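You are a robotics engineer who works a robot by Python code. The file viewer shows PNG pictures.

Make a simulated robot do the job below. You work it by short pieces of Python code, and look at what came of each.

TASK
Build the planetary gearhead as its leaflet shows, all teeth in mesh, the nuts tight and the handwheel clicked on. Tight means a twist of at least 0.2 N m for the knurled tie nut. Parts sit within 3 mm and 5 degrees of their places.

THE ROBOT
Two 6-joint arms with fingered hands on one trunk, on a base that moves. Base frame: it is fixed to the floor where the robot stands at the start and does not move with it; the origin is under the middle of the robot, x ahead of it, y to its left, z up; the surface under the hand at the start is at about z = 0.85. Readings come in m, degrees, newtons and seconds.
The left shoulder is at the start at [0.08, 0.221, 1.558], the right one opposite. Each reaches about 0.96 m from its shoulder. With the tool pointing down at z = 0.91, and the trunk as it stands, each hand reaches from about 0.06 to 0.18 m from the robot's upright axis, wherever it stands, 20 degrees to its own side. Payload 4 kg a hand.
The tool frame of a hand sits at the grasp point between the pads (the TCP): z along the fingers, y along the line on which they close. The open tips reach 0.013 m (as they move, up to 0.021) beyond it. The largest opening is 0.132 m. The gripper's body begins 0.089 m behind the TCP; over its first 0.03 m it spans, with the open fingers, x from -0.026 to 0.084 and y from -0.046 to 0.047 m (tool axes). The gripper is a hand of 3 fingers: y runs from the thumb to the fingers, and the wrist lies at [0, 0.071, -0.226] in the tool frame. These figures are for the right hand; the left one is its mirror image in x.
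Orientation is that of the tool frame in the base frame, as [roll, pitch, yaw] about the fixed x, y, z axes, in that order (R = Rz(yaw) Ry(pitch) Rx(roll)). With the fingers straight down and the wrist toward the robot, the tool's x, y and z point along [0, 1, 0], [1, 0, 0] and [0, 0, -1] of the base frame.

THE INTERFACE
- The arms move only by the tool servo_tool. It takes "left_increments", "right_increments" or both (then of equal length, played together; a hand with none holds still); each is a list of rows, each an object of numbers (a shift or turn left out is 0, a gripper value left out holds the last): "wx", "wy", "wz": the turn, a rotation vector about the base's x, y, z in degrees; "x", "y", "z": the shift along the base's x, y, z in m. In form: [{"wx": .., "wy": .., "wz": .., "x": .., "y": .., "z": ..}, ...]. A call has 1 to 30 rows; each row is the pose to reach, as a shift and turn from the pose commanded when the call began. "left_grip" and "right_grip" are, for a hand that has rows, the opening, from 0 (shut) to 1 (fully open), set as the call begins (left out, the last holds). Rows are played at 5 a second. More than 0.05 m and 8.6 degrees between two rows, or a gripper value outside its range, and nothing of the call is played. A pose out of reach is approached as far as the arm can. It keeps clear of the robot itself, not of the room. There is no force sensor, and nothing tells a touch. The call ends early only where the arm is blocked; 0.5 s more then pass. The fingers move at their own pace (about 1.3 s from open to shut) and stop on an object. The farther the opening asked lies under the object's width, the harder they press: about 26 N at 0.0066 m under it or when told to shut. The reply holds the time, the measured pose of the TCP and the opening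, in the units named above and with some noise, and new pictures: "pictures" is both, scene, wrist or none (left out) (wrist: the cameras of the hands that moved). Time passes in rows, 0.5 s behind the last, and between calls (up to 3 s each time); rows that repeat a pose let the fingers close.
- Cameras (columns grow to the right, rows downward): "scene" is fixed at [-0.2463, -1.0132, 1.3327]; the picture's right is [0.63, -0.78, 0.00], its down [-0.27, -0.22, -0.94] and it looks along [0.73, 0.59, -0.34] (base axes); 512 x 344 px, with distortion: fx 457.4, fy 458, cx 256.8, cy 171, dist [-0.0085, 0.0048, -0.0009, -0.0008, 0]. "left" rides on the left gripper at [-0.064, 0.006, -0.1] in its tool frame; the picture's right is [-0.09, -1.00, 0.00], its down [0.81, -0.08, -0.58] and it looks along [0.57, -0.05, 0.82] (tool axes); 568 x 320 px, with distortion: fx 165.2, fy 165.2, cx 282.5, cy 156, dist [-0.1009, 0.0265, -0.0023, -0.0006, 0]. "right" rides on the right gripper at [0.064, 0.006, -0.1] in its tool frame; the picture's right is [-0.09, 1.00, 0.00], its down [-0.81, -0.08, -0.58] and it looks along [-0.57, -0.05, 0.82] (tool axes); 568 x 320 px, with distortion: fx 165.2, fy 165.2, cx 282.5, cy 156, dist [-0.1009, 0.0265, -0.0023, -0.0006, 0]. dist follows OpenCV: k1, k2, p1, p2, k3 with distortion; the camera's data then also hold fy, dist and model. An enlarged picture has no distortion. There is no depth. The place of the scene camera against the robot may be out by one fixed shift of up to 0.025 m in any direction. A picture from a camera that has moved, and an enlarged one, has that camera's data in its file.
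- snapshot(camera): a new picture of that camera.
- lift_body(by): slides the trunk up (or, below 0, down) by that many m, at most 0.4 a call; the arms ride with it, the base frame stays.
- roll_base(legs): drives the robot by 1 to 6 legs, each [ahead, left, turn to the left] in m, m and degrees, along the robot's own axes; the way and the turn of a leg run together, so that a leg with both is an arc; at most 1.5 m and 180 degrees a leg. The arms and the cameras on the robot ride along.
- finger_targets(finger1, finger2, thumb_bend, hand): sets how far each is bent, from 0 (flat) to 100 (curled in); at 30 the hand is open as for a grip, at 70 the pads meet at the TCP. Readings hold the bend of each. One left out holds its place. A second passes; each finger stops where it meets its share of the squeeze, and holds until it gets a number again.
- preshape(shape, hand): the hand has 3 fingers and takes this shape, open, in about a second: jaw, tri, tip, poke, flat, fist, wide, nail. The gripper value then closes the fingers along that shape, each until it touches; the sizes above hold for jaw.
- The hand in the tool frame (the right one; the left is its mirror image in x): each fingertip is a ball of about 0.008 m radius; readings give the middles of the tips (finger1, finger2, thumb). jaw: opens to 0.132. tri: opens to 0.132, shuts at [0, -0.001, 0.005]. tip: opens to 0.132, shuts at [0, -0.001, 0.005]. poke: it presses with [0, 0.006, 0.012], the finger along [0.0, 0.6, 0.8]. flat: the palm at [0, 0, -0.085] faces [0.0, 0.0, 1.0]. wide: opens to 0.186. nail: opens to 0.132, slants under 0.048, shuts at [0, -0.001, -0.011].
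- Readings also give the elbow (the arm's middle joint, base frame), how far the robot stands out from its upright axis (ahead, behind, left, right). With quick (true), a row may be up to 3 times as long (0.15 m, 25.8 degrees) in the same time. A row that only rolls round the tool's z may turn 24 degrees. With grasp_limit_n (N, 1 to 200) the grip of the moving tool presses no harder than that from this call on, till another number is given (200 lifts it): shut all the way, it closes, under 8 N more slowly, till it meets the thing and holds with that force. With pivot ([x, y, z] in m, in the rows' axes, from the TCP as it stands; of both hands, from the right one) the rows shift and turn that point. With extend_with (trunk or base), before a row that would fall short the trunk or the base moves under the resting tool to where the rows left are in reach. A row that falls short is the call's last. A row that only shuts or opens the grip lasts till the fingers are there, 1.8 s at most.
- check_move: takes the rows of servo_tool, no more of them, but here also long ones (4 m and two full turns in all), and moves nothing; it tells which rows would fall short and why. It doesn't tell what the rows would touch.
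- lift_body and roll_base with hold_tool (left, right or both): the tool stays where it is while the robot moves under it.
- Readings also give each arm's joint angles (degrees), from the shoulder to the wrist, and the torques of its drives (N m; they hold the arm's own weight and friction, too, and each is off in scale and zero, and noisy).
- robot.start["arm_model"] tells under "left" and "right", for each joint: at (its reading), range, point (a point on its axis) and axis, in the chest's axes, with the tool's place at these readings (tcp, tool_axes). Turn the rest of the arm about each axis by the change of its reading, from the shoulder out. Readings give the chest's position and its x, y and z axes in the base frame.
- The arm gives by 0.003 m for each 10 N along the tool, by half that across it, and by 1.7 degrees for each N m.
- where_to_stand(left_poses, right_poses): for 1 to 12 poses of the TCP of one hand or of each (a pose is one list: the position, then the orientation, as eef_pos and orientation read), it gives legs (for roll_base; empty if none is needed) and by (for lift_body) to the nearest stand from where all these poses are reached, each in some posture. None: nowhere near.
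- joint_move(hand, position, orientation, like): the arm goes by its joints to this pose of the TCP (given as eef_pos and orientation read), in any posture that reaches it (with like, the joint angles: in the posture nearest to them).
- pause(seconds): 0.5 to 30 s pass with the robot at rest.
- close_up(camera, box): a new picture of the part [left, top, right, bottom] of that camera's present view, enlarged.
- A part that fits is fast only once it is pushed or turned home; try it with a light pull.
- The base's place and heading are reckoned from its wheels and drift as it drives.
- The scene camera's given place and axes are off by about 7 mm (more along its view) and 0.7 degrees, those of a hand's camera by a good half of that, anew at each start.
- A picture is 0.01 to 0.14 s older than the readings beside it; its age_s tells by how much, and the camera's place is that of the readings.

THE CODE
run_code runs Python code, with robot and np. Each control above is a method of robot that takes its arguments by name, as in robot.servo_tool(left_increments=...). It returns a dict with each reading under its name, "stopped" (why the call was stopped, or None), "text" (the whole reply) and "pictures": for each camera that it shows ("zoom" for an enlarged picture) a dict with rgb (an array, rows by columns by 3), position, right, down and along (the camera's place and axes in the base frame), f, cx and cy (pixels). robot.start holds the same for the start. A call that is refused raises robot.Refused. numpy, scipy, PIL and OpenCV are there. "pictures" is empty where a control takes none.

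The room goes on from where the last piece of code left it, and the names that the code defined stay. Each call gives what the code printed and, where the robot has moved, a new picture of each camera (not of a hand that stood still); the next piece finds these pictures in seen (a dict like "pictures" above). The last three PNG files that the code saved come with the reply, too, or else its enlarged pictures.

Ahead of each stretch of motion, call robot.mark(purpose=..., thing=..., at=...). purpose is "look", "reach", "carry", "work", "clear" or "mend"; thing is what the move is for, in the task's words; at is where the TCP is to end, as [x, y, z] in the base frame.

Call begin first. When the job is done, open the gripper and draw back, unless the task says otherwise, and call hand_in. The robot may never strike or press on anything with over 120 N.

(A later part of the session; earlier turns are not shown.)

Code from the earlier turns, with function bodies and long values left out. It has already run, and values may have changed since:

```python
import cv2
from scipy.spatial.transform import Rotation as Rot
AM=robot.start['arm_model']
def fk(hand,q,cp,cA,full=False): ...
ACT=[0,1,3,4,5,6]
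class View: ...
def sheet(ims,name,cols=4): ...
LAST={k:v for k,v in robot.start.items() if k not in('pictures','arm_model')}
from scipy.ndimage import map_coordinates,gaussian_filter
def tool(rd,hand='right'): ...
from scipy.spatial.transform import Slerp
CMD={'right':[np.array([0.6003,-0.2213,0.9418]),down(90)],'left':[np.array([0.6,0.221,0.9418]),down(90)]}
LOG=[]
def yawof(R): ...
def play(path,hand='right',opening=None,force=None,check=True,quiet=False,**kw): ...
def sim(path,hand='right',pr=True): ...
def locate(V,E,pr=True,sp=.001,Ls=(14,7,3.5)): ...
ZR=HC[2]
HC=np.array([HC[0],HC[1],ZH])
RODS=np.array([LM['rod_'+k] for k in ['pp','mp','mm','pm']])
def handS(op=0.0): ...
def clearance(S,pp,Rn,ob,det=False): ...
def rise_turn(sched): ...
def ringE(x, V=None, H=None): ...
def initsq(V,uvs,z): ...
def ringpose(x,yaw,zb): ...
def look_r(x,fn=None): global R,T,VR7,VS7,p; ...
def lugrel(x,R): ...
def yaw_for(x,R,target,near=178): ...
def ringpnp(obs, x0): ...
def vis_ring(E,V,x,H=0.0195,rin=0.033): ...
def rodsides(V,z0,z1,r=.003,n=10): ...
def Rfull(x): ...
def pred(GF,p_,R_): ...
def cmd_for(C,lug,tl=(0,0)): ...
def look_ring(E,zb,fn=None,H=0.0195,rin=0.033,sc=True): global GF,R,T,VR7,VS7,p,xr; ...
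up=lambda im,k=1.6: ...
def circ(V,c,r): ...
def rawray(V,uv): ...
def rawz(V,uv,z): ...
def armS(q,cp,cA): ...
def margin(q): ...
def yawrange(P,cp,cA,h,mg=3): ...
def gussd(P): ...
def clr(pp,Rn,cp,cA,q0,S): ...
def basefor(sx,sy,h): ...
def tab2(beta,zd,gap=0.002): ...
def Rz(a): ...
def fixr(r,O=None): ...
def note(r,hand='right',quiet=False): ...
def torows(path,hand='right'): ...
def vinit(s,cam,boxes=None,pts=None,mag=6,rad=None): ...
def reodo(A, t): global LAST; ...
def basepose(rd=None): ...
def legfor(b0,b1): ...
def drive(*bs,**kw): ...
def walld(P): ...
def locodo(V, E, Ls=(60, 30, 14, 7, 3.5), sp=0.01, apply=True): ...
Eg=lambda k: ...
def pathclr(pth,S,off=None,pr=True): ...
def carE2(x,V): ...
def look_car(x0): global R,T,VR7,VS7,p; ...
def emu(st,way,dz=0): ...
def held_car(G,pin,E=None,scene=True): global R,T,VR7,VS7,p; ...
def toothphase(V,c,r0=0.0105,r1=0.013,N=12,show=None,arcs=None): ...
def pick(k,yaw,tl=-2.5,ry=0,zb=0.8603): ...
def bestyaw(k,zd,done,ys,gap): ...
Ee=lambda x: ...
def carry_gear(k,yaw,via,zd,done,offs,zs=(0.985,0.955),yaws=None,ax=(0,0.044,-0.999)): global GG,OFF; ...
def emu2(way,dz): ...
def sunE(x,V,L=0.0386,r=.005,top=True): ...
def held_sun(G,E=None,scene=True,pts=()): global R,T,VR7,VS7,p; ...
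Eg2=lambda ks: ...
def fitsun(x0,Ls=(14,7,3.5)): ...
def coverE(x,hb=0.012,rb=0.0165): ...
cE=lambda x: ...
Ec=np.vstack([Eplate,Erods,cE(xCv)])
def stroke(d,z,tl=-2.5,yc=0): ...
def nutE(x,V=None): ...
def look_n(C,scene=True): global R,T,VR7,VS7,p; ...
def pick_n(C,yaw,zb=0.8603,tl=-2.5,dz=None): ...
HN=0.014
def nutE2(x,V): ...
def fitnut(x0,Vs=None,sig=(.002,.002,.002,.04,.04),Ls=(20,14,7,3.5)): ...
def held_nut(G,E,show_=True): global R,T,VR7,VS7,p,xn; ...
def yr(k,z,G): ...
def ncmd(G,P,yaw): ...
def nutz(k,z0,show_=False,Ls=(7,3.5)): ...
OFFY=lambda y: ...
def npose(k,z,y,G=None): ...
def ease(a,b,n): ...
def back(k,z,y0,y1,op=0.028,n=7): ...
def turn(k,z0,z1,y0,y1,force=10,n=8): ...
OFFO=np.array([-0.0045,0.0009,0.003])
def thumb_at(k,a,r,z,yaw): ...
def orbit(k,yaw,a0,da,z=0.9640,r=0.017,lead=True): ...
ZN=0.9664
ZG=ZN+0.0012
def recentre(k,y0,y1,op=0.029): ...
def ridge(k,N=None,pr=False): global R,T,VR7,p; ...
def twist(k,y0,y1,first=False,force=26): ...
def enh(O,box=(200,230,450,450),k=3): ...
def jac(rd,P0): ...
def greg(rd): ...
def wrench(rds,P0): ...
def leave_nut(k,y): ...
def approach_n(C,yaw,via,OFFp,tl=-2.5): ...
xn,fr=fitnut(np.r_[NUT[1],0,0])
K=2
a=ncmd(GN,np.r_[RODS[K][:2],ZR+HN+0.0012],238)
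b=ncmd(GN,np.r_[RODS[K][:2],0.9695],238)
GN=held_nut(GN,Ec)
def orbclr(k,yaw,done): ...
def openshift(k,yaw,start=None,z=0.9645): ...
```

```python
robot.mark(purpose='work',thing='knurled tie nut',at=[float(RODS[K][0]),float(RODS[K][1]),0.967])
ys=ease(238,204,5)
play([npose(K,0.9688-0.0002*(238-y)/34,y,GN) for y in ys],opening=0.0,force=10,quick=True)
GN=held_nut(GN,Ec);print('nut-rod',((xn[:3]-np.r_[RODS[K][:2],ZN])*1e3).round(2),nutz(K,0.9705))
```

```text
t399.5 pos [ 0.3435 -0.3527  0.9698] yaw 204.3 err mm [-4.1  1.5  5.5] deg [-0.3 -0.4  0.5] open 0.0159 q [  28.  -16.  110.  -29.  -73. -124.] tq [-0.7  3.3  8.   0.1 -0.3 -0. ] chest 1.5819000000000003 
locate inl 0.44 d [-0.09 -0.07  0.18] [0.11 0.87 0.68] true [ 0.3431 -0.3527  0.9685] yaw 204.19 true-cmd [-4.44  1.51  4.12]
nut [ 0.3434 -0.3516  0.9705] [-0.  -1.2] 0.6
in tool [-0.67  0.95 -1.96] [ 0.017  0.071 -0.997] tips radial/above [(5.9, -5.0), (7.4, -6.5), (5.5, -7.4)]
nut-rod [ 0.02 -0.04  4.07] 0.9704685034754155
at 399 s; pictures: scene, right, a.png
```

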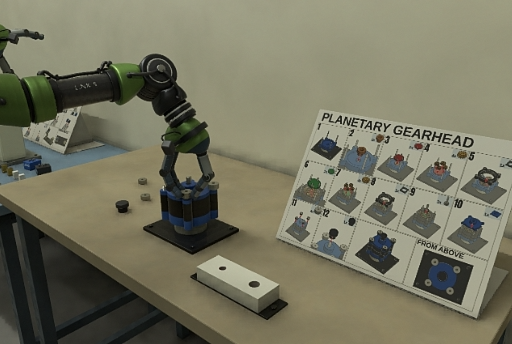

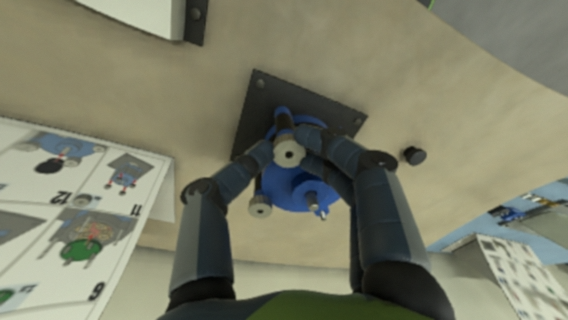

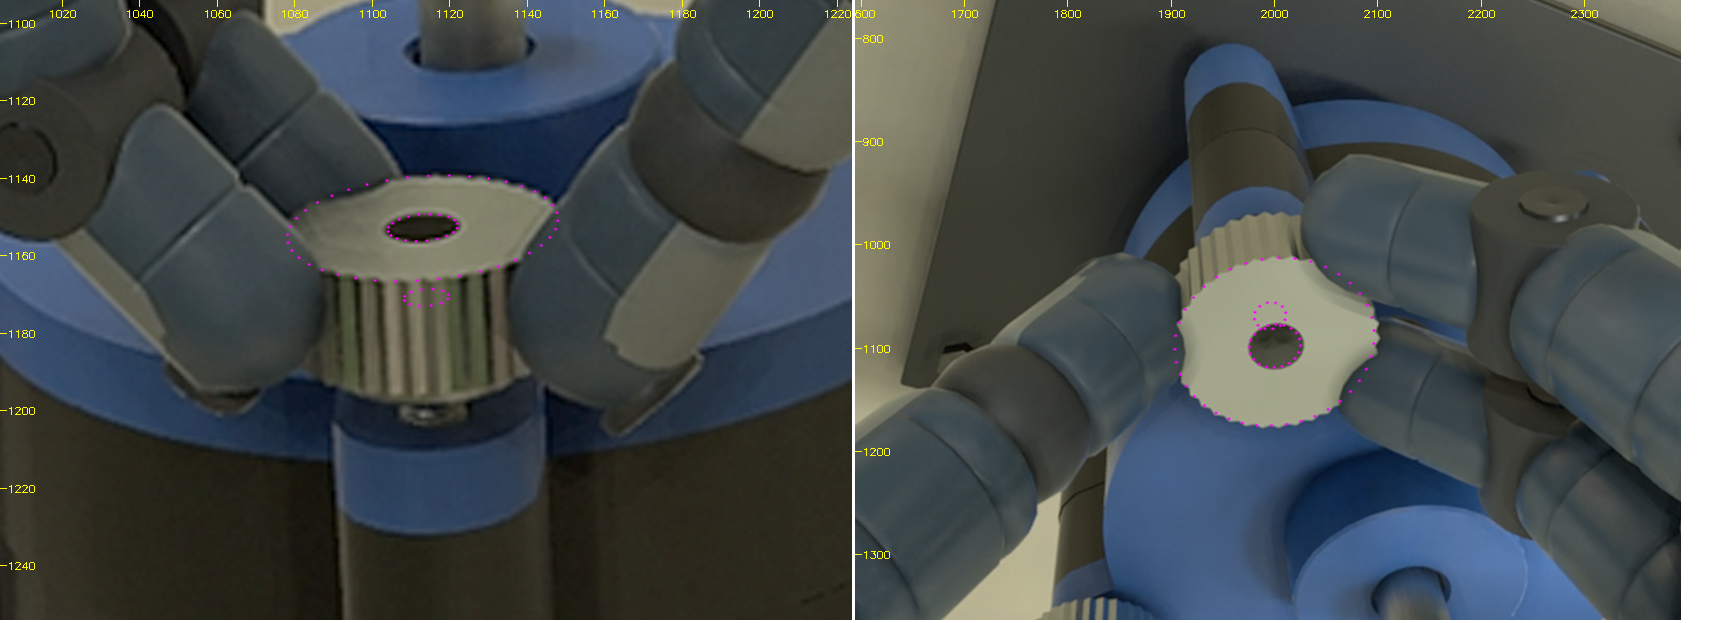

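```python
YO=204
play(openshift(K,YO,z=0.9645)+orbit(K,YO,YO+90,720,z=0.9642),opening=0.107)
z,im=nutz(K,0.9692,True,Ls=(14,7,3.5));print('nut top over seat',round((z-ZN)*1e3,2),LAST['right_fingertips'])
VR7=View('right',pts=[HC+[0,0,.045]],rad=0.09);p,R=locate(VR7,Ec,Ls=(20,14,7,3.5),sp=.0015);T=p+np.array(LAST['right_fingertips'])@R.T
print('thumb r,z',np.linalg.norm(T[2,:2]-RODS[K][:2]),T[2,2]);sheet([im],'a.png')
```

```text
t405.1 pos [ 0.3247 -0.3103  0.9701] yaw 204.1 err mm [-4.4 -0.   4.9] deg [-0.4 -0.3  0.2] open 0.1094 q [  16.  -20.  113.  -37.  -76. -112.] tq [ 0.7  2.9  9.7 -0.2 -0.3 -0.1] chest 1.5819000000000003 
nut top over seat 2.66 [[0.0118, 0.0616, 0.0056], [-0.0122, 0.0605, 0.0061], [0.0005, -0.0658, 0.0042]]
locate inl 0.57 d [0.06 0.06 0.07] [-1.86 -0.24 -0.67] true [ 0.3233 -0.3098  0.9695] yaw 204.08 true-cmd [-5.8   0.51  4.33]
thumb r,z 0.019540231547438176 0.9658434700563675
at 405 s; pictures: scene, right, a.png
```

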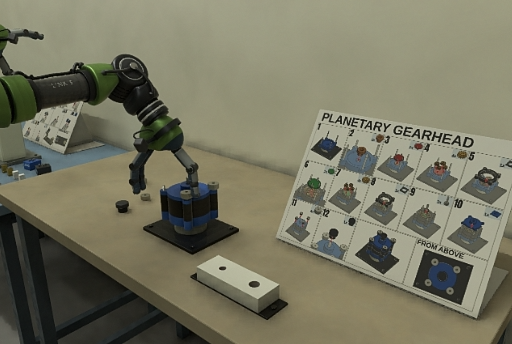

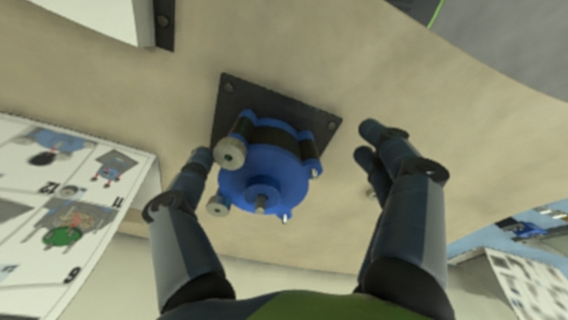

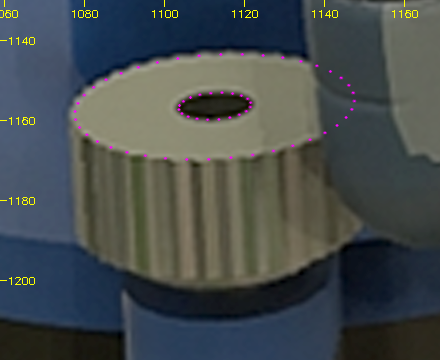

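```python
play(orbit(K,YO,YO+90,720,z=0.9630,lead=False)+orbit(K,YO,YO+90,360,z=0.9622,lead=False))
z,im=nutz(K,0.9670,True,Ls=(14,7,3.5));print('nut top over seat',round((z-ZN)*1e3,2),LAST['right_fingertips'])
if z-ZN>0.0002:
    play(orbit(K,YO,YO+90,360,z=0.9620,lead=False))
    z,im=nutz(K,0.9665,True,Ls=(14,7,3.5));print('nut top over seat',round((z-ZN)*1e3,2),LAST['right_fingertips'])
sheet([im],'a.png')
```

```text
t411.8 pos [ 0.3243 -0.3097  0.9666] yaw 204.1 err mm [-4.8  0.6  3.4] deg [-0.4 -0.3  0.2] open 0.1082 q [  16.  -21.  113.  -37.  -76. -111.] tq [-0.7  3.   9.4  0.3 -0.3 -0. ] chest 1.5819000000000003 
nut top over seat 0.39 [[0.0118, 0.0616, 0.0056], [-0.0122, 0.0605, 0.0061], [-0.0004, -0.0659, 0.0033]]
t414.6 pos [ 0.3241 -0.3101  0.9663] yaw 204.1 err mm [-5.   0.2  3.3] deg [-0.4 -0.3  0.2] open 0.1077 q [  16.  -20.  113.  -37.  -76. -111.] tq [-0.5  3.6 10.  -0.  -0.3 -0.2] chest 1.5819000000000003 
nut top over seat 0.04 [[0.0118, 0.0616, 0.0056], [-0.0122, 0.0605, 0.0061], [-0.0004, -0.0659, 0.0033]]
at 415 s; pictures: scene, a.png
```

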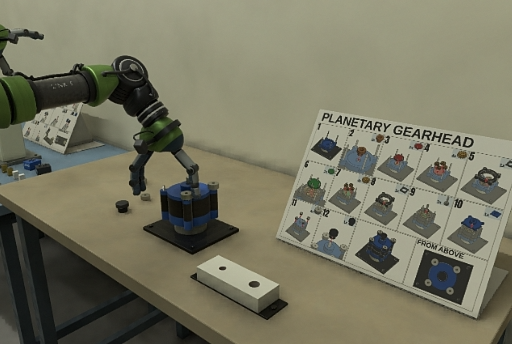

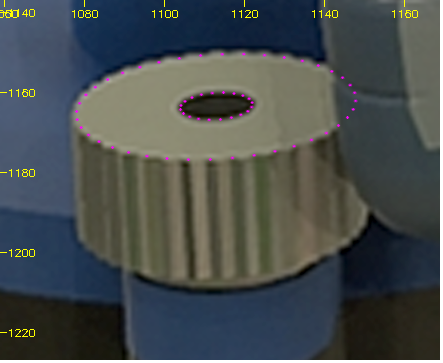

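```python
def obs_(k,done): return [(HC[:2],0.0178,0.9664),(HC[:2],0.005,0.9826),(HC[:2],0.0,0.9),(HC[:2],0.0,0.9)]+[(RODS[j][:2],0.012 if j in done else 0.003,0.9664 if j in done else ZR) for j in range(4) if j!=k]
for y in (238,200,170,160,150):
    P_,R_=npose(K,ZG,y);print(y,np.round(clearance(handS(0),P_+OFFY(y),R_,obs_(K,[3]),True),1),np.round(clearance(handS(6),P_+OFFY(y),R_,obs_(K,[3]),True),1))
play([thumb_at(K,YO+90-8,0.026,0.9625,YO),thumb_at(K,YO+90,0.036,0.9625,YO)])
recentre(K,YO,238)
ph0,O0=ridge(K,36)
```

```text
238 [25.3 32.6] [27.6 30. ]
200 [12.7 35.4] [12.8 31.2]
170 [ 3.9 36.6] [ 0.9 31.9]
160 [ 2.8 35.1] [-0.8 30.6]
150 [ 3.1 35.2] [-0.9 31.4]
t415.7 pos [ 0.3327 -0.3265  0.9682] yaw 204.0 err mm [-4.1  1.2  4.7] deg [-0.3 -0.3  0.1] open 0.1077 q [  20.  -19.  112.  -36.  -74. -115.] tq [ 0.6  3.5 10.8 -0.5 -0.3 -0.3] chest 1.5819000000000003 
t418.2 pos [ 0.3466 -0.3529  0.9684] yaw 238.0 err mm [-2.5  0.8  4.5] deg [-0.  -0.3  0.2] open 0.0284 q [  34.  -19.  112.   -9.  -57. -164.] tq [ 1.1  3.9 10.9  0.2  0.1 -0.1] chest 1.5819000000000003 
knurl phase 7.6 of 10.0 amp 6.2 | hand yaw 237.9 tips r,z [(24.8, -2.5), (24.2, -2.8), (25.0, -4.6)]
at 418 s; pictures: scene, right, 2683_zoom.png, 2684_zoom.png, 2685_zoom.png
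```

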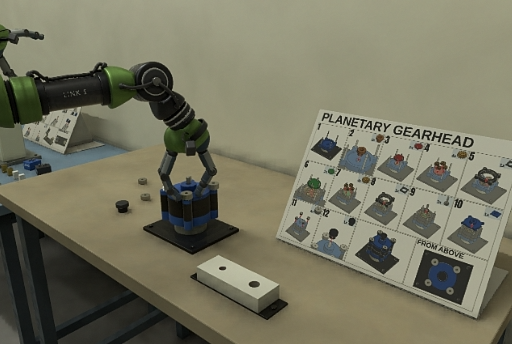

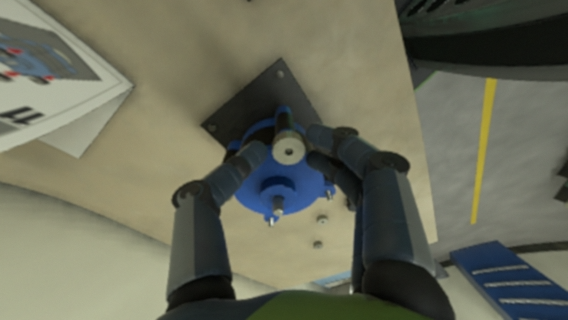

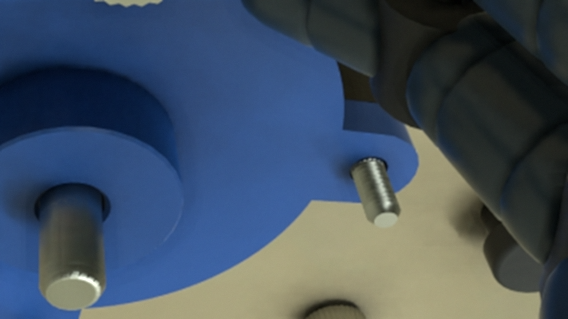

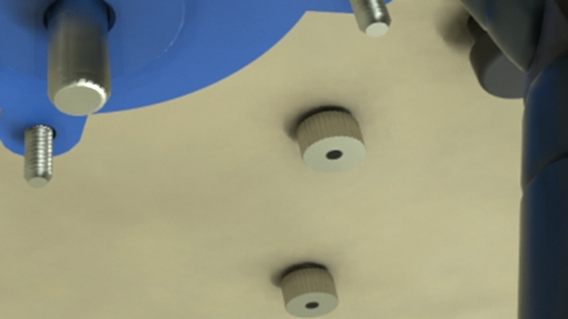

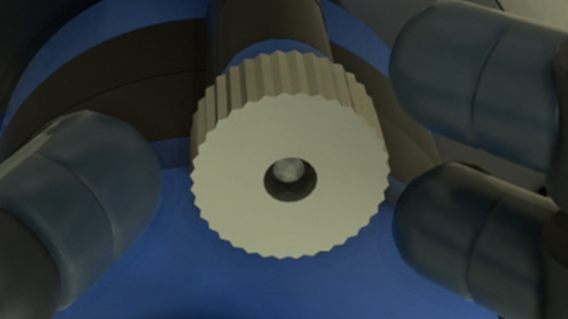

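```python
def twist(k,y0,y1,first=False,force=26,dz=0.0,dxy=(0,0)):
    n=max(1,int(np.ceil((y0-y1)/8)));f=lambda y:(npose(k,ZG+dz,y)[0]+np.r_[dxy,0],npose(k,ZG,y)[1])
    play(([f(y0),f(y0)] if first else [])+[f(y) for y in np.linspace(y0,y1,n+1)[1:]],opening=0.0 if first else None,force=force)
twist(K,238,182,first=True,dz=-0.0013)
print(LAST['right_fingertips'],LAST['right_bend'])
ph1,O1=ridge(K,36,pr=True);print('tool-nut',(R.T@(np.r_[RODS[K][:2],ZN]-p)*1e3).round(1))
sheet([O0,O1],'a.png')
```

```text
t420.6 pos [ 0.3392 -0.3532  0.9669] yaw 181.9 err mm [-7.6  0.4  4.3] deg [-0.2  0.1  0.1] open 0.0162 q [  25.  -14.  108.  -37.  -85. -102.] tq [-1.   7.2 13.4  0.3  0.8  0.4] chest 1.5821000000000003 
[[0.0125, 0.0077, 0.0028], [-0.0117, 0.0186, 0.0049], [-0.0002, -0.0149, 0.0027]] [71.0, 64.0, 65.0]
locate inl 0.46 d [ 0.02 -0.07 -0.04] [-0.83 -0.49 -0.32] true [ 0.3387 -0.3533  0.9651] yaw 181.90 true-cmd [-8.06  0.4   2.5 ]
knurl phase 2.3 of 10.0 amp 3.8 | hand yaw 181.9 tips r,z [(18.2, -4.0), (18.9, -5.4), (16.7, -4.6)]
tool-nut [-4.7  1.6 -1.2]
at 421 s; pictures: scene, right, a.png
```

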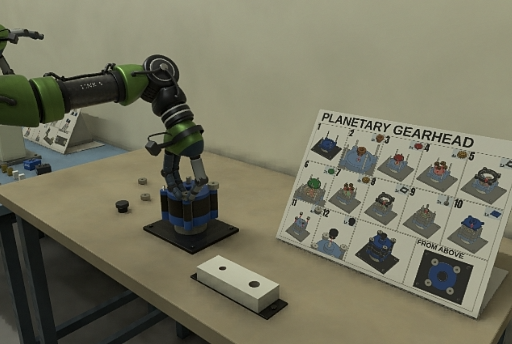

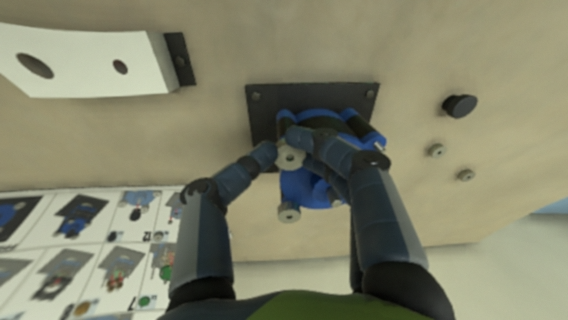

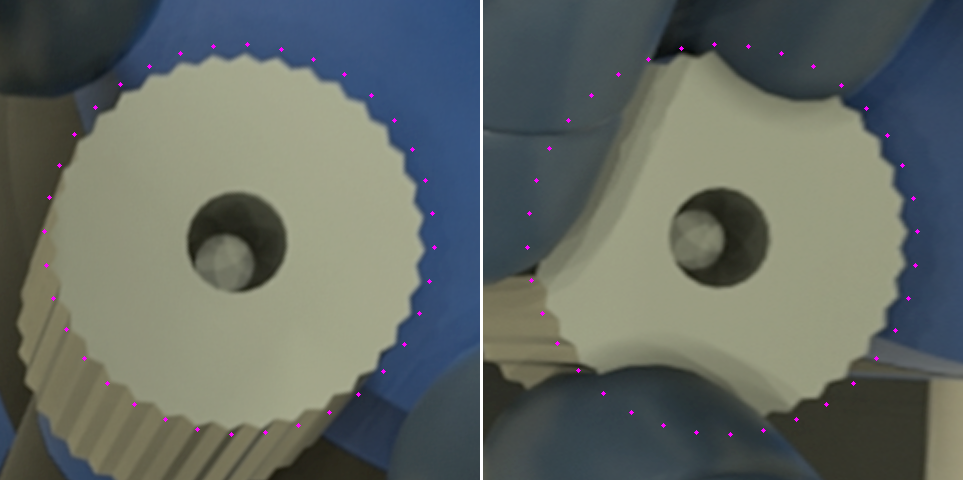

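```python
twist(K,182,176,dz=-0.0013)
print(LAST['right_fingertips'],LAST['right_bend'])
ph2,O2=ridge(K,36,pr=True);print('tool-nut',(R.T@(np.r_[RODS[K][:2],ZN]-p)*1e3).round(1))
bx=(240,60,470,440)
sheet([cv2.resize(O[bx[1]:bx[3],bx[0]:bx[2]],None,fx=2,fy=2,interpolation=cv2.INTER_CUBIC) for O in (O1,O2)],'a.png')
```

```text
t421.4 pos [ 0.3388 -0.3529  0.9671] yaw 176.3 err mm [-7.9  0.7  4.5] deg [-0.5  0.1  0.5] open 0.0158 q [ 25. -13. 107. -38. -89. -97.] tq [-1.   8.4 13.2 -0.2  1.2  0.6] chest 1.5821000000000003 
[[0.0125, 0.0077, 0.0028], [-0.0123, 0.0182, 0.0064], [-0.0002, -0.0149, 0.0027]] [71.0, 64.0, 65.0]
locate inl 0.46 d [ 0.08 -0.03  0.04] [-0.46 -0.44  0.33] true [ 0.3383 -0.3531  0.9652] yaw 176.03 true-cmd [-8.34  0.52  2.68]
knurl phase 1.3 of 10.0 amp 3.5 | hand yaw 176.0 tips r,z [(18.2, -3.8), (18.3, -6.8), (17.1, -4.4)]
tool-nut [-4.9  1.9 -1.1]
at 421 s; pictures: scene, right, a.png
```

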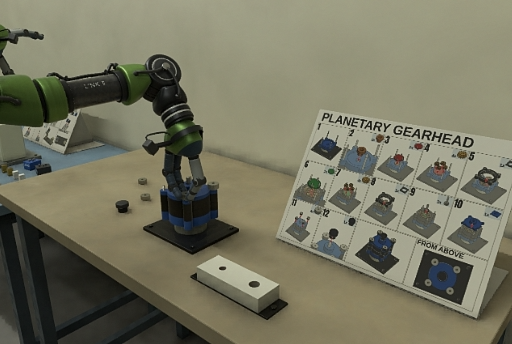

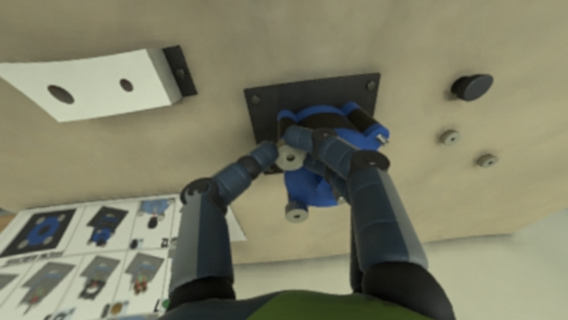

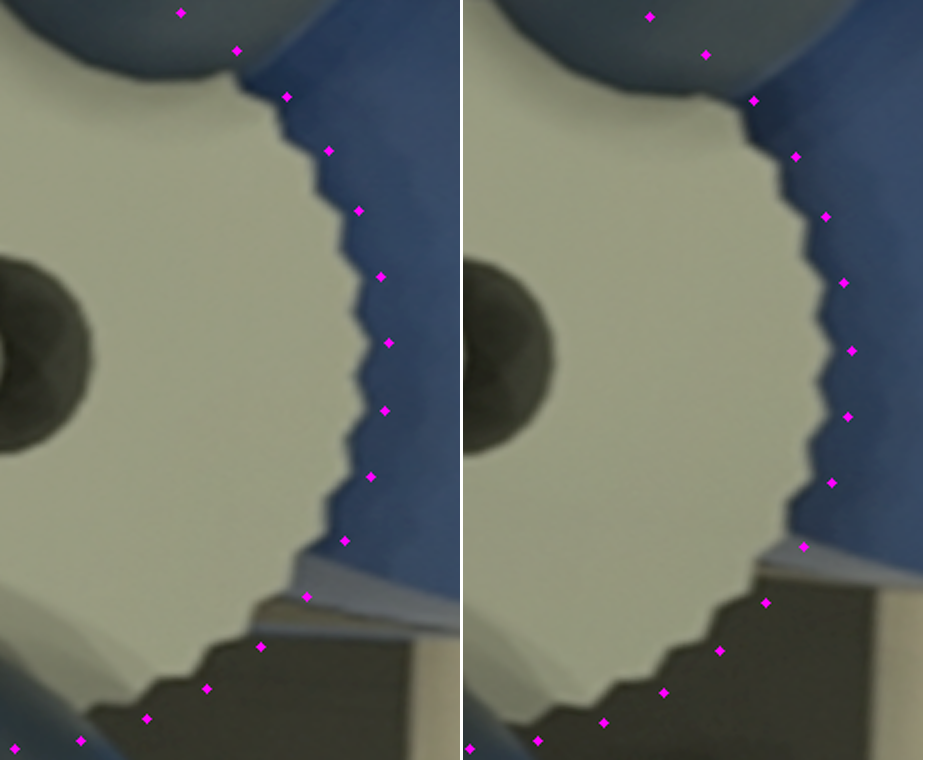

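```python
r=robot.snapshot(camera='right');print(r.keys());print(r['text'][:600])
print(LAST['text'][:2500]); print(len(LOG),LOG[-1] if not isinstance(LOG[-1],dict) else LOG[-1].keys())
```

```text
dict_keys(['stopped', 'text', 'taken', 'pictures'])
taken
time: 421.4
left_eef_pos: [0.3571, 0.3069, 1.1889]
left_orientation: [121.3, 0.0, 105.3]
left_opening: 0.1319
left_shape: jaw
left_bend: [30.0, 30.0, 30.0]
left_fingertips: [[-0.0118, 0.0745, 0.0055], [0.0116, 0.074, 0.0053], [-0.0001, -0.0751, 0.0042]]
left_joint angles: [0.0, -7.9, 0.0, 132.2, 0.0, -105.5, 0.1]
left_joint torques: [1.01, 6.47, -0.18, 7.35, -0.09, 0.45, -0.2]
left_elbow: [-0.0882, 0.1835, 1.2047]
right_eef_pos: [0.3357, -0.3498, 0.9671]
right_orientation: [177.9, 0.4, 176.8]
right_opening: 0.0158
right_shape: jaw
right_bend: [71.0, 64.0, 65.0]
right_fingertips: [[0.0125, 0.0077, 0.0028], [-0.0123, 0.0182, 0.0064], [-0.0002, -0.0149, 0.0027]]
right_joint angles: [24.8, -12.7, 0.0, 106.8, -37.7, -89.0, -97.2]
right_joint torques: [-0.99, 8.41, -0.85, 13.25, -0.21, 1.16, 0.55]
right_elbow: [-0.0001, -0.2286, 1.2043]
right joints allow a turn about the tool's z of: [40.0, -60.0]
trunk travel left (down, up): [-0.834, 0.006]
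robot x, y, heading: [-0.0923, -0.046, 15.2]
stands out: [0.58, 0.29, 0.292, 0.469]
chest position: [-0.0908, -0.0441, 1.5821]
chest axes: [[0.9649, 0.2626, -0.0003], [-0.2626, 0.9649, 0.0001], [0.0003, -0.0001, 1.0]]
201 ('right', array([ 0.3467, -0.3536,  0.9626]), array([[-0.9972,  0.0738,  0.0114],
       [ 0.0743,  0.9962,  0.0453],
       [-0.008 ,  0.046 , -0.9989]]), {'stopped': None, 'text': "time: 421.4\nleft_eef_pos: [0.3571, 0.3069, 1.1889]\nleft_orientation: [121.3, 0.0, 105.3]\nleft_opening: 0.1319\nleft_shape: jaw\nleft_bend: [30.0, 30.0, 30.0]\nleft_fingertips: [[-0.0118, 0.0745, 0.0055], [0.0116, 0.074, 0.0053], [-0.0001, -0.0751, 0.0042]]\nleft_joint angles: [0.0, -7.9, 0.0, 132.2, 0.0, -105.5, 0.1]\nleft_joint torques: [1.01, 6.47, -0.18, 7.35, -0.09, 0.45, -0.2]\nleft_elbow: [-0.0882, 0.1835, 1.2047]\nright_eef_pos: [0.3357, -0.3498, 0.9671]\nright_orientation: [177.9, 0.4, 176.8]\nright_opening: 0.0158\nright_shape: jaw\nright_bend: [71.0, 64.0, 65.0]\nright_fingertips: [[0.0125, 0.0077, 0.0028], [-0.0123, 0.0182, 0.0064], [-0.0002, -0.0149, 0.0027]]\nright_joint angles: [24.8, -12.7, 0.0, 106.8, -37.7, -89.0, -97.2]\nright_joint torques: [-0.99, 8.41, -0.85, 13.25, -0.21, 1.16, 0.55]\nright_elbow: [-0.0001, -0.2286, 1.2043]\nright joints allow a turn about the tool's z of: [40.0, -60.0]\ntrunk travel left (down, up): [-0.834, 0.006]\nrobot x, y, heading: [-0.0923, -0.046, 15.2]\nstands out: [0.58, 0.29, 0.292, 0.469]\nchest position: [-0.0908, -0.0441, 1.5821]\nchest axes: [[0.9649, 0.2626, -0.0003], [-0.2626, 0.9649, 0.0001], [0.0003, -0.0001, 1.0]]", 'time': 421.4, 'left_eef_pos': array([0.3664, 0.3035, 1.1889]), 'left_orientation': array([121.3   ,  -0.    , 104.7588]), 'left_opening': 0.1319, 'left_shape': 'jaw', 'left_bend': [30.0, 30.0, 30.0],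 'left_fingertips': [[-0.0118, 0.0745, 0.0055], [0.0116, 0.074, 0.0053], [-0.0001, -0.0751, 0.0042]], 'left_joint angles': [0.0, -7.9, 0.0, 132.2, 0.0, -105.5, 0.1], 'left_joint torques': [1.01, 6.47, -0.18, 7.35, -0.09, 0.45, -0.2], 'left_elbow': array([-0.0801,  0.1844,  1.2047]), 'right_eef_pos': array([ 0.3388, -0.3529,  0.9671]), 'right_orientation': array([177.9   ,   0.4   , 176.2588]), 'right_opening': 0.0158, 'right_shape': 'jaw', 'right_bend': [71.0, 64.0, 65.0], 'right_fingertips': [[0.0125, 0.0077, 0.0028], [-0.0123, 0.0182, 0.0064], [-0.0002, -0.0149, 0.0027]], 'right_joint angles': [24.8, -12.7, 0.0, 106.8, -37.7, -89.0, -97.2], 'right_joint torques': [-0.99, 8.41, -0.85, 13.25, -0.21, 1.16, 0.55], 'right_elbow': array([ 0.0041, -0.2286,  1.2043]), "right joints allow a turn about the tool's z of": [40.0, -60.0], 'trunk travel left (down, up)': [-0.834, 0.006], 'robot x, y, heading': [-0.0923, -0.046, 15.2], 'stands out': [0.58, 0.29, 0.292, 0.469], 'chest position': array([-0.0848, -0.0432,  1.5821]), 'chest axes': array([[ 0.9673,  0.2535, -0.0003],
       [-0.2535,  0.9673,  0.0001],
       [ 0.0003, -0.0001,  1.    ]])})
at 421 s; pictures: none, as the robot has not moved
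```

```python
def jac(q,cp,cA):
    P,Rw=fk('right',q,cp,cA);J=[]
    for i in ACT:
        q2=np.array(q,float);q2[i]+=0.01;P2,R2=fk('right',q2,cp,cA);J.append(np.r_[P2-P,Rot.from_matrix(R2@Rw.T).as_rotvec()]/np.radians(.01))
    return np.array(J).T,Rw
rows=[]
for h,cp_,cR,r in LOG:
    if h!='right' or 'right_joint torques' not in r: continue
    q=np.array(r['right_joint angles']);J,Rw=jac(q,r['chest position'],r['chest axes'])
    pm,Rm_=tool(r,'right');e=np.r_[pm-cp_,Rot.from_matrix(Rm_@cR.T).as_rotvec()]
    rows.append((r['time'],q,np.array(r['right_joint torques'])[ACT],J,Rw,e,np.degrees(np.linalg.solve(J,e)),r))
for t,q,tq,J,Rw,e,dq,r in rows[-42:]:
    print('%.1f'%t,'yaw %3.0f'%yawof(Rw),'e',(e[:3]*1e3).round(1),np.degrees(e[3:]).round(2),'tq',tq.round(2),'f1y %.1f op %.3f'%(r['right_fingertips'][0][1]*1e3,r['right_opening']))
print(rows[-1][3].round(3))
```

```text
316.9 yaw 207 e [-3.4  1.2  3.8] [-0.18 -0.31 -0.18] tq [ 0.69 10.49  7.34 -0.21 -0.44 -0.16] f1y 21.3 op 0.028
321.9 yaw 199 e [-2.   0.5  3.3] [-0.34  0.02  0.25] tq [-0.28  3.24 10.85 -0.48  0.17 -0.19] f1y 21.3 op 0.028
324.2 yaw 197 e [-1.7 -0.3  3.5] [-0.27 -0.23  0.01] tq [ 1.19  3.26 11.48 -0.33  0.07 -0.17] f1y 21.3 op 0.028
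326.2 yaw 197 e [-2.  -0.3  3.1] [-0.09 -0.02  0.03] tq [ 0.97  3.86 10.46 -0.5   0.03 -0.18] f1y 21.3 op 0.028
327.4 yaw 197 e [-2.  -0.4  2.7] [-0.19 -0.05  0.03] tq [ 0.89  2.79 10.41 -0.18 -0.07 -0.3 ] f1y 28.0 op 0.042
328.6 yaw 197 e [-2.5  1.1  4.2] [-0.19 -0.05  0.03] tq [ 0.52  2.76 11.04 -0.1  -0.12 -0.13] f1y 28.7 op 0.042
330.6 yaw 182 e [-1.8  1.2  4.6] [-0.29 -0.31  0.12] tq [ 0.16  8.23  9.59 -0.38 -0.35 -0.09] f1y 25.5 op 0.032
333.3 yaw 182 e [-2.5 -0.6  4. ] [-0.4  -0.11  0.02] tq [ 1.22  8.95 10.27 -0.49 -0.27 -0.27] f1y 25.5 op 0.032
336.6 yaw 172 e [-3.7 -0.9  4.6] [-0.32 -0.16  0.23] tq [-0.34 12.6   9.41 -0.33 -0.55 -0.18] f1y 25.5 op 0.032
338.2 yaw 172 e [-3.7 -0.1  2.6] [-0.31 -0.06  0.23] tq [ 1.25 13.03  6.88 -0.42 -0.45 -0.18] f1y 25.5 op 0.032
339.4 yaw 172 e [-4.1 -0.1  2.2] [-0.31 -0.06  0.23] tq [ 0.59 12.71  7.76 -0.3  -0.36 -0.1 ] f1y 14.2 op 0.016
343.4 yaw 246 e [-5.  -0.   3.7] [-0.34 -0.28  0.23] tq [-0.06  6.66 10.15 -0.11 -0.03 -0.15] f1y 14.2 op 0.016
346.1 yaw 220 e [-3.5  1.6  4.6] [-0.02 -0.28  0.3 ] tq [ 0.56  5.97 10.64 -0.07  0.04 -0.14] f1y 14.2 op 0.016
347.6 yaw 240 e [-4.4  1.5  3.7] [-0.01 -0.41  0.36] tq [ 1.07  5.61 10.67  0.07  0.3  -0.19] f1y 14.2 op 0.016
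349.8 yaw 240 e [-4.2  0.6  3.7] [-0.16 -0.13  0.32] tq [ 0.32  6.88 10.14  0.09 -0.02 -0.21] f1y 14.2 op 0.016
350.9 yaw 240 e [-3.5  1.6  5. ] [-0.03 -0.22  0.33] tq [-0.61  6.75  8.75  0.09  0.48 -0.14] f1y 14.2 op 0.014
354.1 yaw 141 e [-3.6  2.3  4.6] [-0.62 -0.07  0.21] tq [ 2.59  8.07  9.01 -1.15 -0.48  0.01] f1y 12.7 op 0.015
357.2 yaw 241 e [-5.2  0.6  4.2] [-0.18 -0.4   0.32] tq [ 1.37  5.63 11.5   0.15  0.12 -0.21] f1y 21.7 op 0.029
360.0 yaw 141 e [-4.4  1.5  3.7] [-0.6   0.43  0.01] tq [ 2.21  8.45 10.66 -1.26 -0.3   0.13] f1y 14.1 op 0.018
364.6 yaw 151 e [-5.3  0.9  4.7] [-0.44  0.24  0.21] tq [-0.75  9.5   9.27 -0.1  -0.32 -0.12] f1y 60.2 op 0.108
367.7 yaw 151 e [-6.   1.8  2.9] [-0.43  0.47 -0.14] tq [-1.11 10.64 11.06 -0.02  0.39 -0.02] f1y 60.2 op 0.108
374.5 yaw 151 e [-6.6  0.3  4.4] [-0.56  0.43 -0.14] tq [-0.49 10.55  9.58  0.23  0.44  0.03] f1y 60.2 op 0.108
377.3 yaw 151 e [-3.9  0.9  4. ] [-0.26  0.15  0.26] tq [ 1.5   7.9  10.   -0.59 -0.77 -0.23] f1y 60.2 op 0.109
379.7 yaw 240 e [-4.3  1.   3.3] [ 0.04 -0.41  0.22] tq [ 1.34  5.41 11.05  0.3   0.15 -0.22] f1y 21.4 op 0.030
381.9 yaw 205 e [-5.5  0.3  3.6] [-0.3  -0.63  0.51] tq [-1.07  7.81 11.52 -0.02  0.04  0.21] f1y 11.0 op 0.017
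382.8 yaw 200 e [-5.7  0.4  3.6] [-0.33 -0.38  0.51] tq [-1.45  7.81 11.12 -0.07 -0.09  0.23] f1y 11.0 op 0.017
384.5 yaw 156 e [-9.1  2.3  1.3] [-0.52  0.4   0.82] tq [ 0.45 13.08 13.29 -0.54  1.82  0.67] f1y 4.0 op 0.016
385.2 yaw 151 e [-9.3  2.6  1.2] [-0.35  0.26  0.72] tq [ 0.59 12.48 14.09 -0.86  1.63  0.56] f1y 4.0 op 0.016
387.4 yaw 151 e [-4.6  0.9  4.1] [-0.28 -0.01  0.32] tq [ 1.38  8.92  9.53 -0.53 -0.5  -0.16] f1y 24.4 op 0.033
390.6 yaw 186 e [-4.1  2.1  4.8] [-0.59 -0.16  0.06] tq [ 1.54  1.88  7.87 -0.5  -0.56 -0.15] f1y 24.4 op 0.033
392.2 yaw 186 e [-4.6  1.6  4.5] [-0.59 -0.16  0.06] tq [-0.54  2.06  8.17 -0.17 -0.78 -0.12] f1y 24.4 op 0.033
393.7 yaw 186 e [-4.6  1.6  4.6] [-0.59 -0.16  0.06] tq [ 0.54  1.13  7.89  0.   -0.59 -0.27] f1y 15.1 op 0.016
396.8 yaw 238 e [-3.8  0.6  4.2] [-0.03 -0.45  0.35] tq [ 0.11  3.18 11.06 -0.02 -0.02 -0.13] f1y 15.1 op 0.016
398.0 yaw 238 e [-3.8  1.4  4.5] [-0.06 -0.47  0.22] tq [-0.37  4.01 10.12  0.1   0.19 -0.06] f1y 13.7 op 0.016
399.5 yaw 204 e [-4.1  1.5  5.5] [-0.31 -0.38  0.5 ] tq [-0.69  3.3   8.02  0.1  -0.32 -0.03] f1y 12.9 op 0.016
405.1 yaw 204 e [-4.4 -0.   4.9] [-0.42 -0.29  0.16] tq [ 0.68  2.92  9.72 -0.21 -0.29 -0.11] f1y 61.6 op 0.109
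411.8 yaw 204 e [-4.8  0.6  3.4] [-0.42 -0.29  0.16] tq [-0.71  2.96  9.39  0.29 -0.26 -0.04] f1y 61.6 op 0.108
414.6 yaw 204 e [-5.   0.2  3.3] [-0.42 -0.29  0.16] tq [-0.48  3.55  9.98 -0.03 -0.31 -0.22] f1y 61.6 op 0.108
415.7 yaw 204 e [-4.1  1.2  4.7] [-0.33 -0.25  0.06] tq [ 0.64  3.5  10.85 -0.5  -0.29 -0.27] f1y 61.6 op 0.108
418.2 yaw 238 e [-2.5  0.8  4.5] [-0.01 -0.28  0.22] tq [ 1.06  3.92 10.91  0.19  0.14 -0.13] f1y 22.2 op 0.028
420.6 yaw 182 e [-7.6  0.4  4.3] [-0.24  0.05  0.12] tq [-0.95  7.25 13.39  0.33  0.85  0.35] f1y 7.7 op 0.016
421.4 yaw 176 e [-7.9  0.7  4.5] [-0.53  0.1   0.52] tq [-0.99  8.41 13.25 -0.21  1.16  0.55] f1y 7.7 op 0.016
[[-0.115  0.605  0.236  0.045  0.214  0.091]
 [-0.292 -0.108 -0.043  0.224 -0.043 -0.006]
 [-0.001  0.309  0.353 -0.062  0.01   0.001]
 [ 0.003 -0.176 -0.176  0.982 -0.184 -0.032]
 [ 0.001 -0.984 -0.984 -0.175 -0.772 -0.614]
 [-1.    -0.002 -0.002  0.074  0.609 -0.788]]
at 421 s; pictures: none, as the robot has not moved
```

```python
def frames(q):
    m=AM['right'];R_=np.eye(3);t=np.zeros(3);out=[]
    for i in ACT:
        a=np.array(m['axis'][i],float);a/=np.linalg.norm(a);pp=np.array(m['point'][i],float)
        Ri=Rot.from_rotvec(a*np.radians(q[i]-m['at'][i])).as_matrix();t=t+R_@(pp-Ri@pp);R_=R_@Ri;out.append((R_@a,R_@pp+t,R_.copy()))
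    return out
def greg(q,j):
    F=frames(q);a,o,_=F[j];x=[1.0];z=np.array([0,0,1.])
    for l in range(j,6):
        for k in range(3): x.append(a@np.cross(F[l][2][:,k],z))
    return np.array(x)
tt=np.array([r_[0] for r_ in rows]);TQ=np.array([r_[2] for r_ in rows]);E6=np.array([r_[5] for r_ in rows]);DQ=np.array([r_[6] for r_ in rows])
loaded=((tt>381)&(tt<386))|(tt>420)
def robfit(X,y,w0,lam=1e-3):
    w=w0.astype(float).copy()
    for it in range(15):
        b=np.linalg.solve(X.T@(X*w[:,None])+lam*np.eye(X.shape[1]),X.T@(w*y));r=y-X@b;s=1.48*np.median(abs(r[w0>0]));w=w0/(1+(r/(2*s))**2)
    return b,r,s
RES=np.zeros_like(TQ);SG=np.zeros(6);GB=[];RDQ=np.zeros_like(TQ);SQ=np.zeros(6)
for j in range(6):
    X=np.array([greg(r_[1],j) for r_ in rows]);b,RES[:,j],SG[j]=robfit(X,TQ[:,j],~loaded);GB.append(b)
    b2,RDQ[:,j],SQ[j]=robfit(X,DQ[:,j],~loaded)
print('torque noise',SG.round(2),'dq noise',SQ.round(2))
def wrench(res,J,sg=None):
    sg=SG if sg is None else sg;pr=np.array([20,20,8,.12,.12,2.]);A=J.T/sg[:,None];H=A.T@A+np.diag(1/pr**2);C=np.linalg.inv(H);return C@A.T@(res/sg),np.sqrt(np.diag(C))
for i in np.where(tt>350)[0]:
    w,sd=wrench(RES[i],rows[i][3]);print('%.1f'%tt[i],'L' if loaded[i] else ' ','res',RES[i].round(2),'dq',RDQ[i].round(2),'F',w[:3].round(1),'Mz %.2f+-%.2f'%(w[5],sd[5]))
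for j in range(6): print(j,np.polyfit(RES[:,j],RDQ[:,j],1).round(3),np.corrcoef(RES[:,j],RDQ[:,j])[0,1].round(2))
```

```text
torque noise [0.66 0.62 0.7  0.18 0.12 0.07] dq noise [0.21 0.2  0.38 0.28 0.38 0.32]
350.9   res [-1.08  0.71 -1.96  0.03  0.41  0.05] dq [ 0.03 -0.14  0.42  0.13 -0.28 -0.07] F [ 3.4 -0.4 -5. ] Mz 0.05+-0.11
354.1   res [ 2.12 -0.29 -0.7  -0.8   0.08  0.2 ] dq [-0.5  -0.45  0.98 -0.42 -0.11  0.26] F [-0.7 -4.1 -1.3] Mz -0.04+-0.09
357.2   res [ 0.9  -0.32  0.81  0.1   0.04 -0.03] dq [ 0.22 -0.48  0.6   0.12  0.14 -0.18] F [-0.4 -0.1  0.9] Mz 0.03+-0.12
360.0   res [ 1.74  0.05  0.98 -0.91  0.26  0.31] dq [-0.39 -0.2   0.48 -0.51 -0.36  0.22] F [ 0.  -4.2  0.1] Mz -0.07+-0.09
364.6   res [-1.2   0.91 -0.27  0.29  0.25  0.07] dq [-0.28 -0.42  0.95 -0.38 -0.35 -0.21] F [ 1.4  1.6 -0.3] Mz -0.02+-0.10
367.7   res [-1.56  1.97  1.56  0.36  0.96  0.16] dq [-0.36 -0.32  0.51 -0.22 -0.51  0.26] F [ 4.   1.9 -0.2] Mz 0.14+-0.10
374.5   res [-0.94  1.85  0.07  0.62  1.01  0.21] dq [-0.24 -0.45  0.9  -0.45 -0.61 -0.02] F [ 4.4  2.  -2.6] Mz 0.05+-0.10
377.3   res [ 1.04 -0.69  0.37 -0.16 -0.23 -0.04] dq [-0.15 -0.31  0.71 -0.19 -0.06 -0.22] F [-1.2 -0.9  0.4] Mz -0.03+-0.10
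379.7   res [ 0.87 -0.52  0.43  0.26  0.08 -0.03] dq [ 0.23 -0.36  0.34  0.26  0.21 -0.07] F [ 0.1  0.2 -0.2] Mz 0.10+-0.12
381.9 L res [-1.53  1.57  1.31  0.31  0.2   0.4 ] dq [ 0.14 -1.02  1.07  0.02  0.79 -0.07] F [1.3 2.4 2.9] Mz -0.24+-0.10
382.8 L res [-1.91  1.41  0.91  0.3   0.11  0.42] dq [ 0.06 -0.93  1.01 -0.05  0.56 -0.14] F [1.3 2.7 2.5] Mz -0.29+-0.09
384.5 L res [-0.02  5.3   3.42 -0.1   2.3   0.85] dq [-0.41 -1.11  1.03 -0.46  0.28 -0.25] F [ 9.6 -2.5 -0.4] Mz 0.09+-0.09
385.2 L res [ 0.12  4.52  4.28 -0.45  2.14  0.74] dq [-0.33 -1.18  1.18 -0.29  0.32 -0.19] F [ 8.3 -3.4  0.7] Mz 0.16+-0.09
387.4   res [ 0.91  0.78 -0.46 -0.1  -0.02  0.02] dq [-0.12 -0.48  0.9  -0.16  0.1  -0.18] F [ 0.  -0.7  0.5] Mz -0.03+-0.09
390.6   res [ 1.14  0.15 -0.64 -0.24  0.05  0.03] dq [-1.47  0.12 -0.13 -0.07 -0.92  1.44] F [ 1.  -1.3 -1.4] Mz 0.02+-0.09
392.2   res [-0.94  0.28 -0.    0.06 -0.16  0.06] dq [-1.43 -0.01 -0.23 -0.07 -0.85  1.45] F [-0.6  0.5  1.3] Mz -0.11+-0.09
393.7   res [ 0.14 -0.65 -0.28  0.23  0.03 -0.09] dq [-1.43 -0.01 -0.21 -0.07 -0.86  1.44] F [-0.6  0.3 -1.3] Mz 0.05+-0.09
396.8   res [-0.37 -0.45  0.32 -0.06 -0.09  0.04] dq [ 0.35 -0.18  0.21  0.38  0.34 -0.23] F [-0.6  0.3  0.7] Mz -0.06+-0.11
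398.0   res [-0.85  0.29 -0.64  0.03  0.12  0.12] dq [ 0.16 -0.24  0.27  0.15  0.26  0.05] F [ 1.2  0.2 -1.7] Mz -0.08+-0.11
399.5   res [-1.16 -0.67 -2.22  0.42 -0.16  0.14] dq [-0.15 -0.63  0.86 -0.06  0.33  0.12] F [ 0.6  1.4 -4.2] Mz -0.08+-0.09
405.1   res [ 0.23  0.05 -0.37  0.22 -0.05  0.08] dq [-0.22 -0.52  0.62 -0.41  0.19  0.38] F [ 0.2  0.5 -0.8] Mz -0.07+-0.10
411.8   res [-1.16  0.12 -0.68  0.72 -0.01  0.15] dq [-0.36 -0.57  0.4  -0.49  0.32  0.67] F [ 0.2  3.1 -1. ] Mz -0.04+-0.10
414.6   res [-0.93  0.69 -0.09  0.39 -0.07 -0.03] dq [-0.26 -0.6   0.41 -0.47  0.39  0.59] F [-0.4  2.2  1.4] Mz 0.06+-0.10
415.7   res [ 0.18  0.35  0.76 -0.1  -0.07 -0.08] dq [-0.34 -0.46  0.58 -0.37  0.01  0.53] F [-0.7  0.2  2.4] Mz 0.03+-0.10
418.2   res [0.58 0.45 0.31 0.13 0.06 0.05] dq [ 0.18  0.07  0.09  0.19 -0.03 -0.05] F [0.2 0.1 0.7] Mz -0.04+-0.12
420.6 L res [-1.42  2.92  3.27  0.78  1.17  0.53] dq [ 0.08 -0.87  0.96 -0.09  0.13  0.  ] F [5.3 3.1 3. ] Mz 0.01+-0.09
421.4 L res [-1.46  3.89  3.17  0.26  1.52  0.73] dq [-0.18 -1.    1.07 -0.37  0.27 -0.12] F [6.9 0.7 1.9] Mz -0.07+-0.09
0 [-0.015 -0.014] -0.04
1 [-0.087 -0.046] -0.27
2 [-0.025  0.126] -0.06
3 [-0.07   0.005] -0.07
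4 [ 0.018 -0.026] 0.01
5 [-0.142  0.008] -0.04
at 421 s; pictures: none, as the robot has not moved
```

```python
def enh2(O,g=14):
    f=O.astype(float).mean(2);f=gaussian_filter(f,2.5)-gaussian_filter(f,25);return np.repeat(np.clip(f*g+128,0,255).astype(np.uint8)[...,None],3,2)
sheet([enh2(O,40) for O in (O0,O1,O2)],'a.png')
```

```text
at 421 s; pictures: a.png
```

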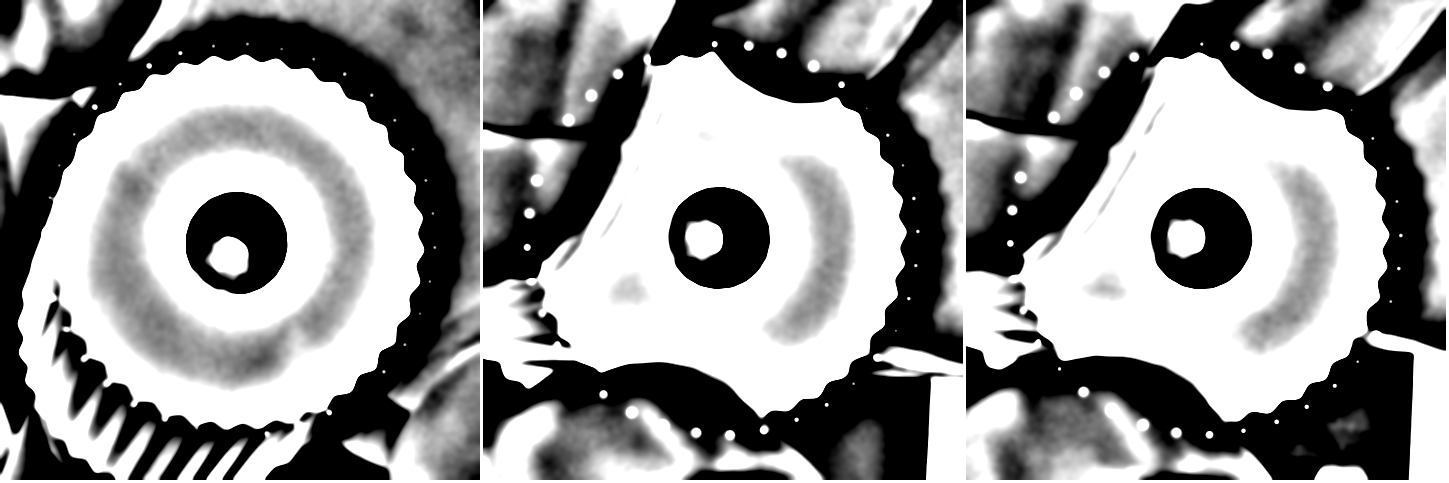

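```python
def est(r=None,pr=True):
    r=r or LAST;q=np.array(r['right_joint angles']);J,Rw=jac(q,r['chest position'],r['chest axes'])
    res=np.array(r['right_joint torques'])[ACT]-np.array([greg(q,j)@GB[j] for j in range(6)]);w,sd=wrench(res,J)
    if pr: print('   res',res.round(2),'F tool',(Rw.T@w[:3]).round(1),'T %.2f'%-w[5],'tips',(np.array(r['right_fingertips'])*1e3).round(1).tolist(),r['right_bend'])
    return w
def tpose(k,y,dz=-0.0013,dx=0.0):
    P_,R_=npose(k,ZG+dz,y);return P_+R_[:,0]*dx,R_
c=tuple(CMD['right'])
play([c]+[tpose(K,y) for y in ease(176,232,5)],opening=0.026,quick=True);est()
ph,Oa=ridge(K,36,pr=True);print('nut in tool',(R.T@(np.r_[RODS[K][:2],ZN]-p)*1e3).round(1))
```

```text
t424.1 pos [ 0.3446 -0.3534  0.9654] yaw 231.9 err mm [-4.1  0.4  2.8] deg [-0.3 -0.3  0.1] open 0.023 q [  32.  -19.  112.  -14.  -58. -156.] tq [ 0.1  3.1 11.4  0.5  0.5 -0.1] chest 1.5818000000000003 
   res [-0.4  -0.37  0.94  0.53  0.48  0.05] F tool [-2.3 -0.4  0.2] T -0.23 tips [[12.1, 12.6, 3.7], [-11.6, 21.5, 6.0], [0.0, -19.3, 2.7]] [67.0, 61.0, 63.0]
locate inl 0.49 d [0.15 0.03 0.04] [-0.95  1.12 -0.33] true [ 0.3426 -0.3532  0.9659] yaw 231.91 true-cmd [-6.04  0.59  3.3 ]
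knurl phase 2.3 of 10.0 amp 4.6 | hand yaw 231.9 tips r,z [(18.5, -3.8), (23.6, -5.6), (19.6, -4.0)]
nut in tool [-1.7  0.4 -0.5]
at 424 s; pictures: scene, right, 2727_zoom.png, 2728_zoom.png, 2729_zoom.png
```

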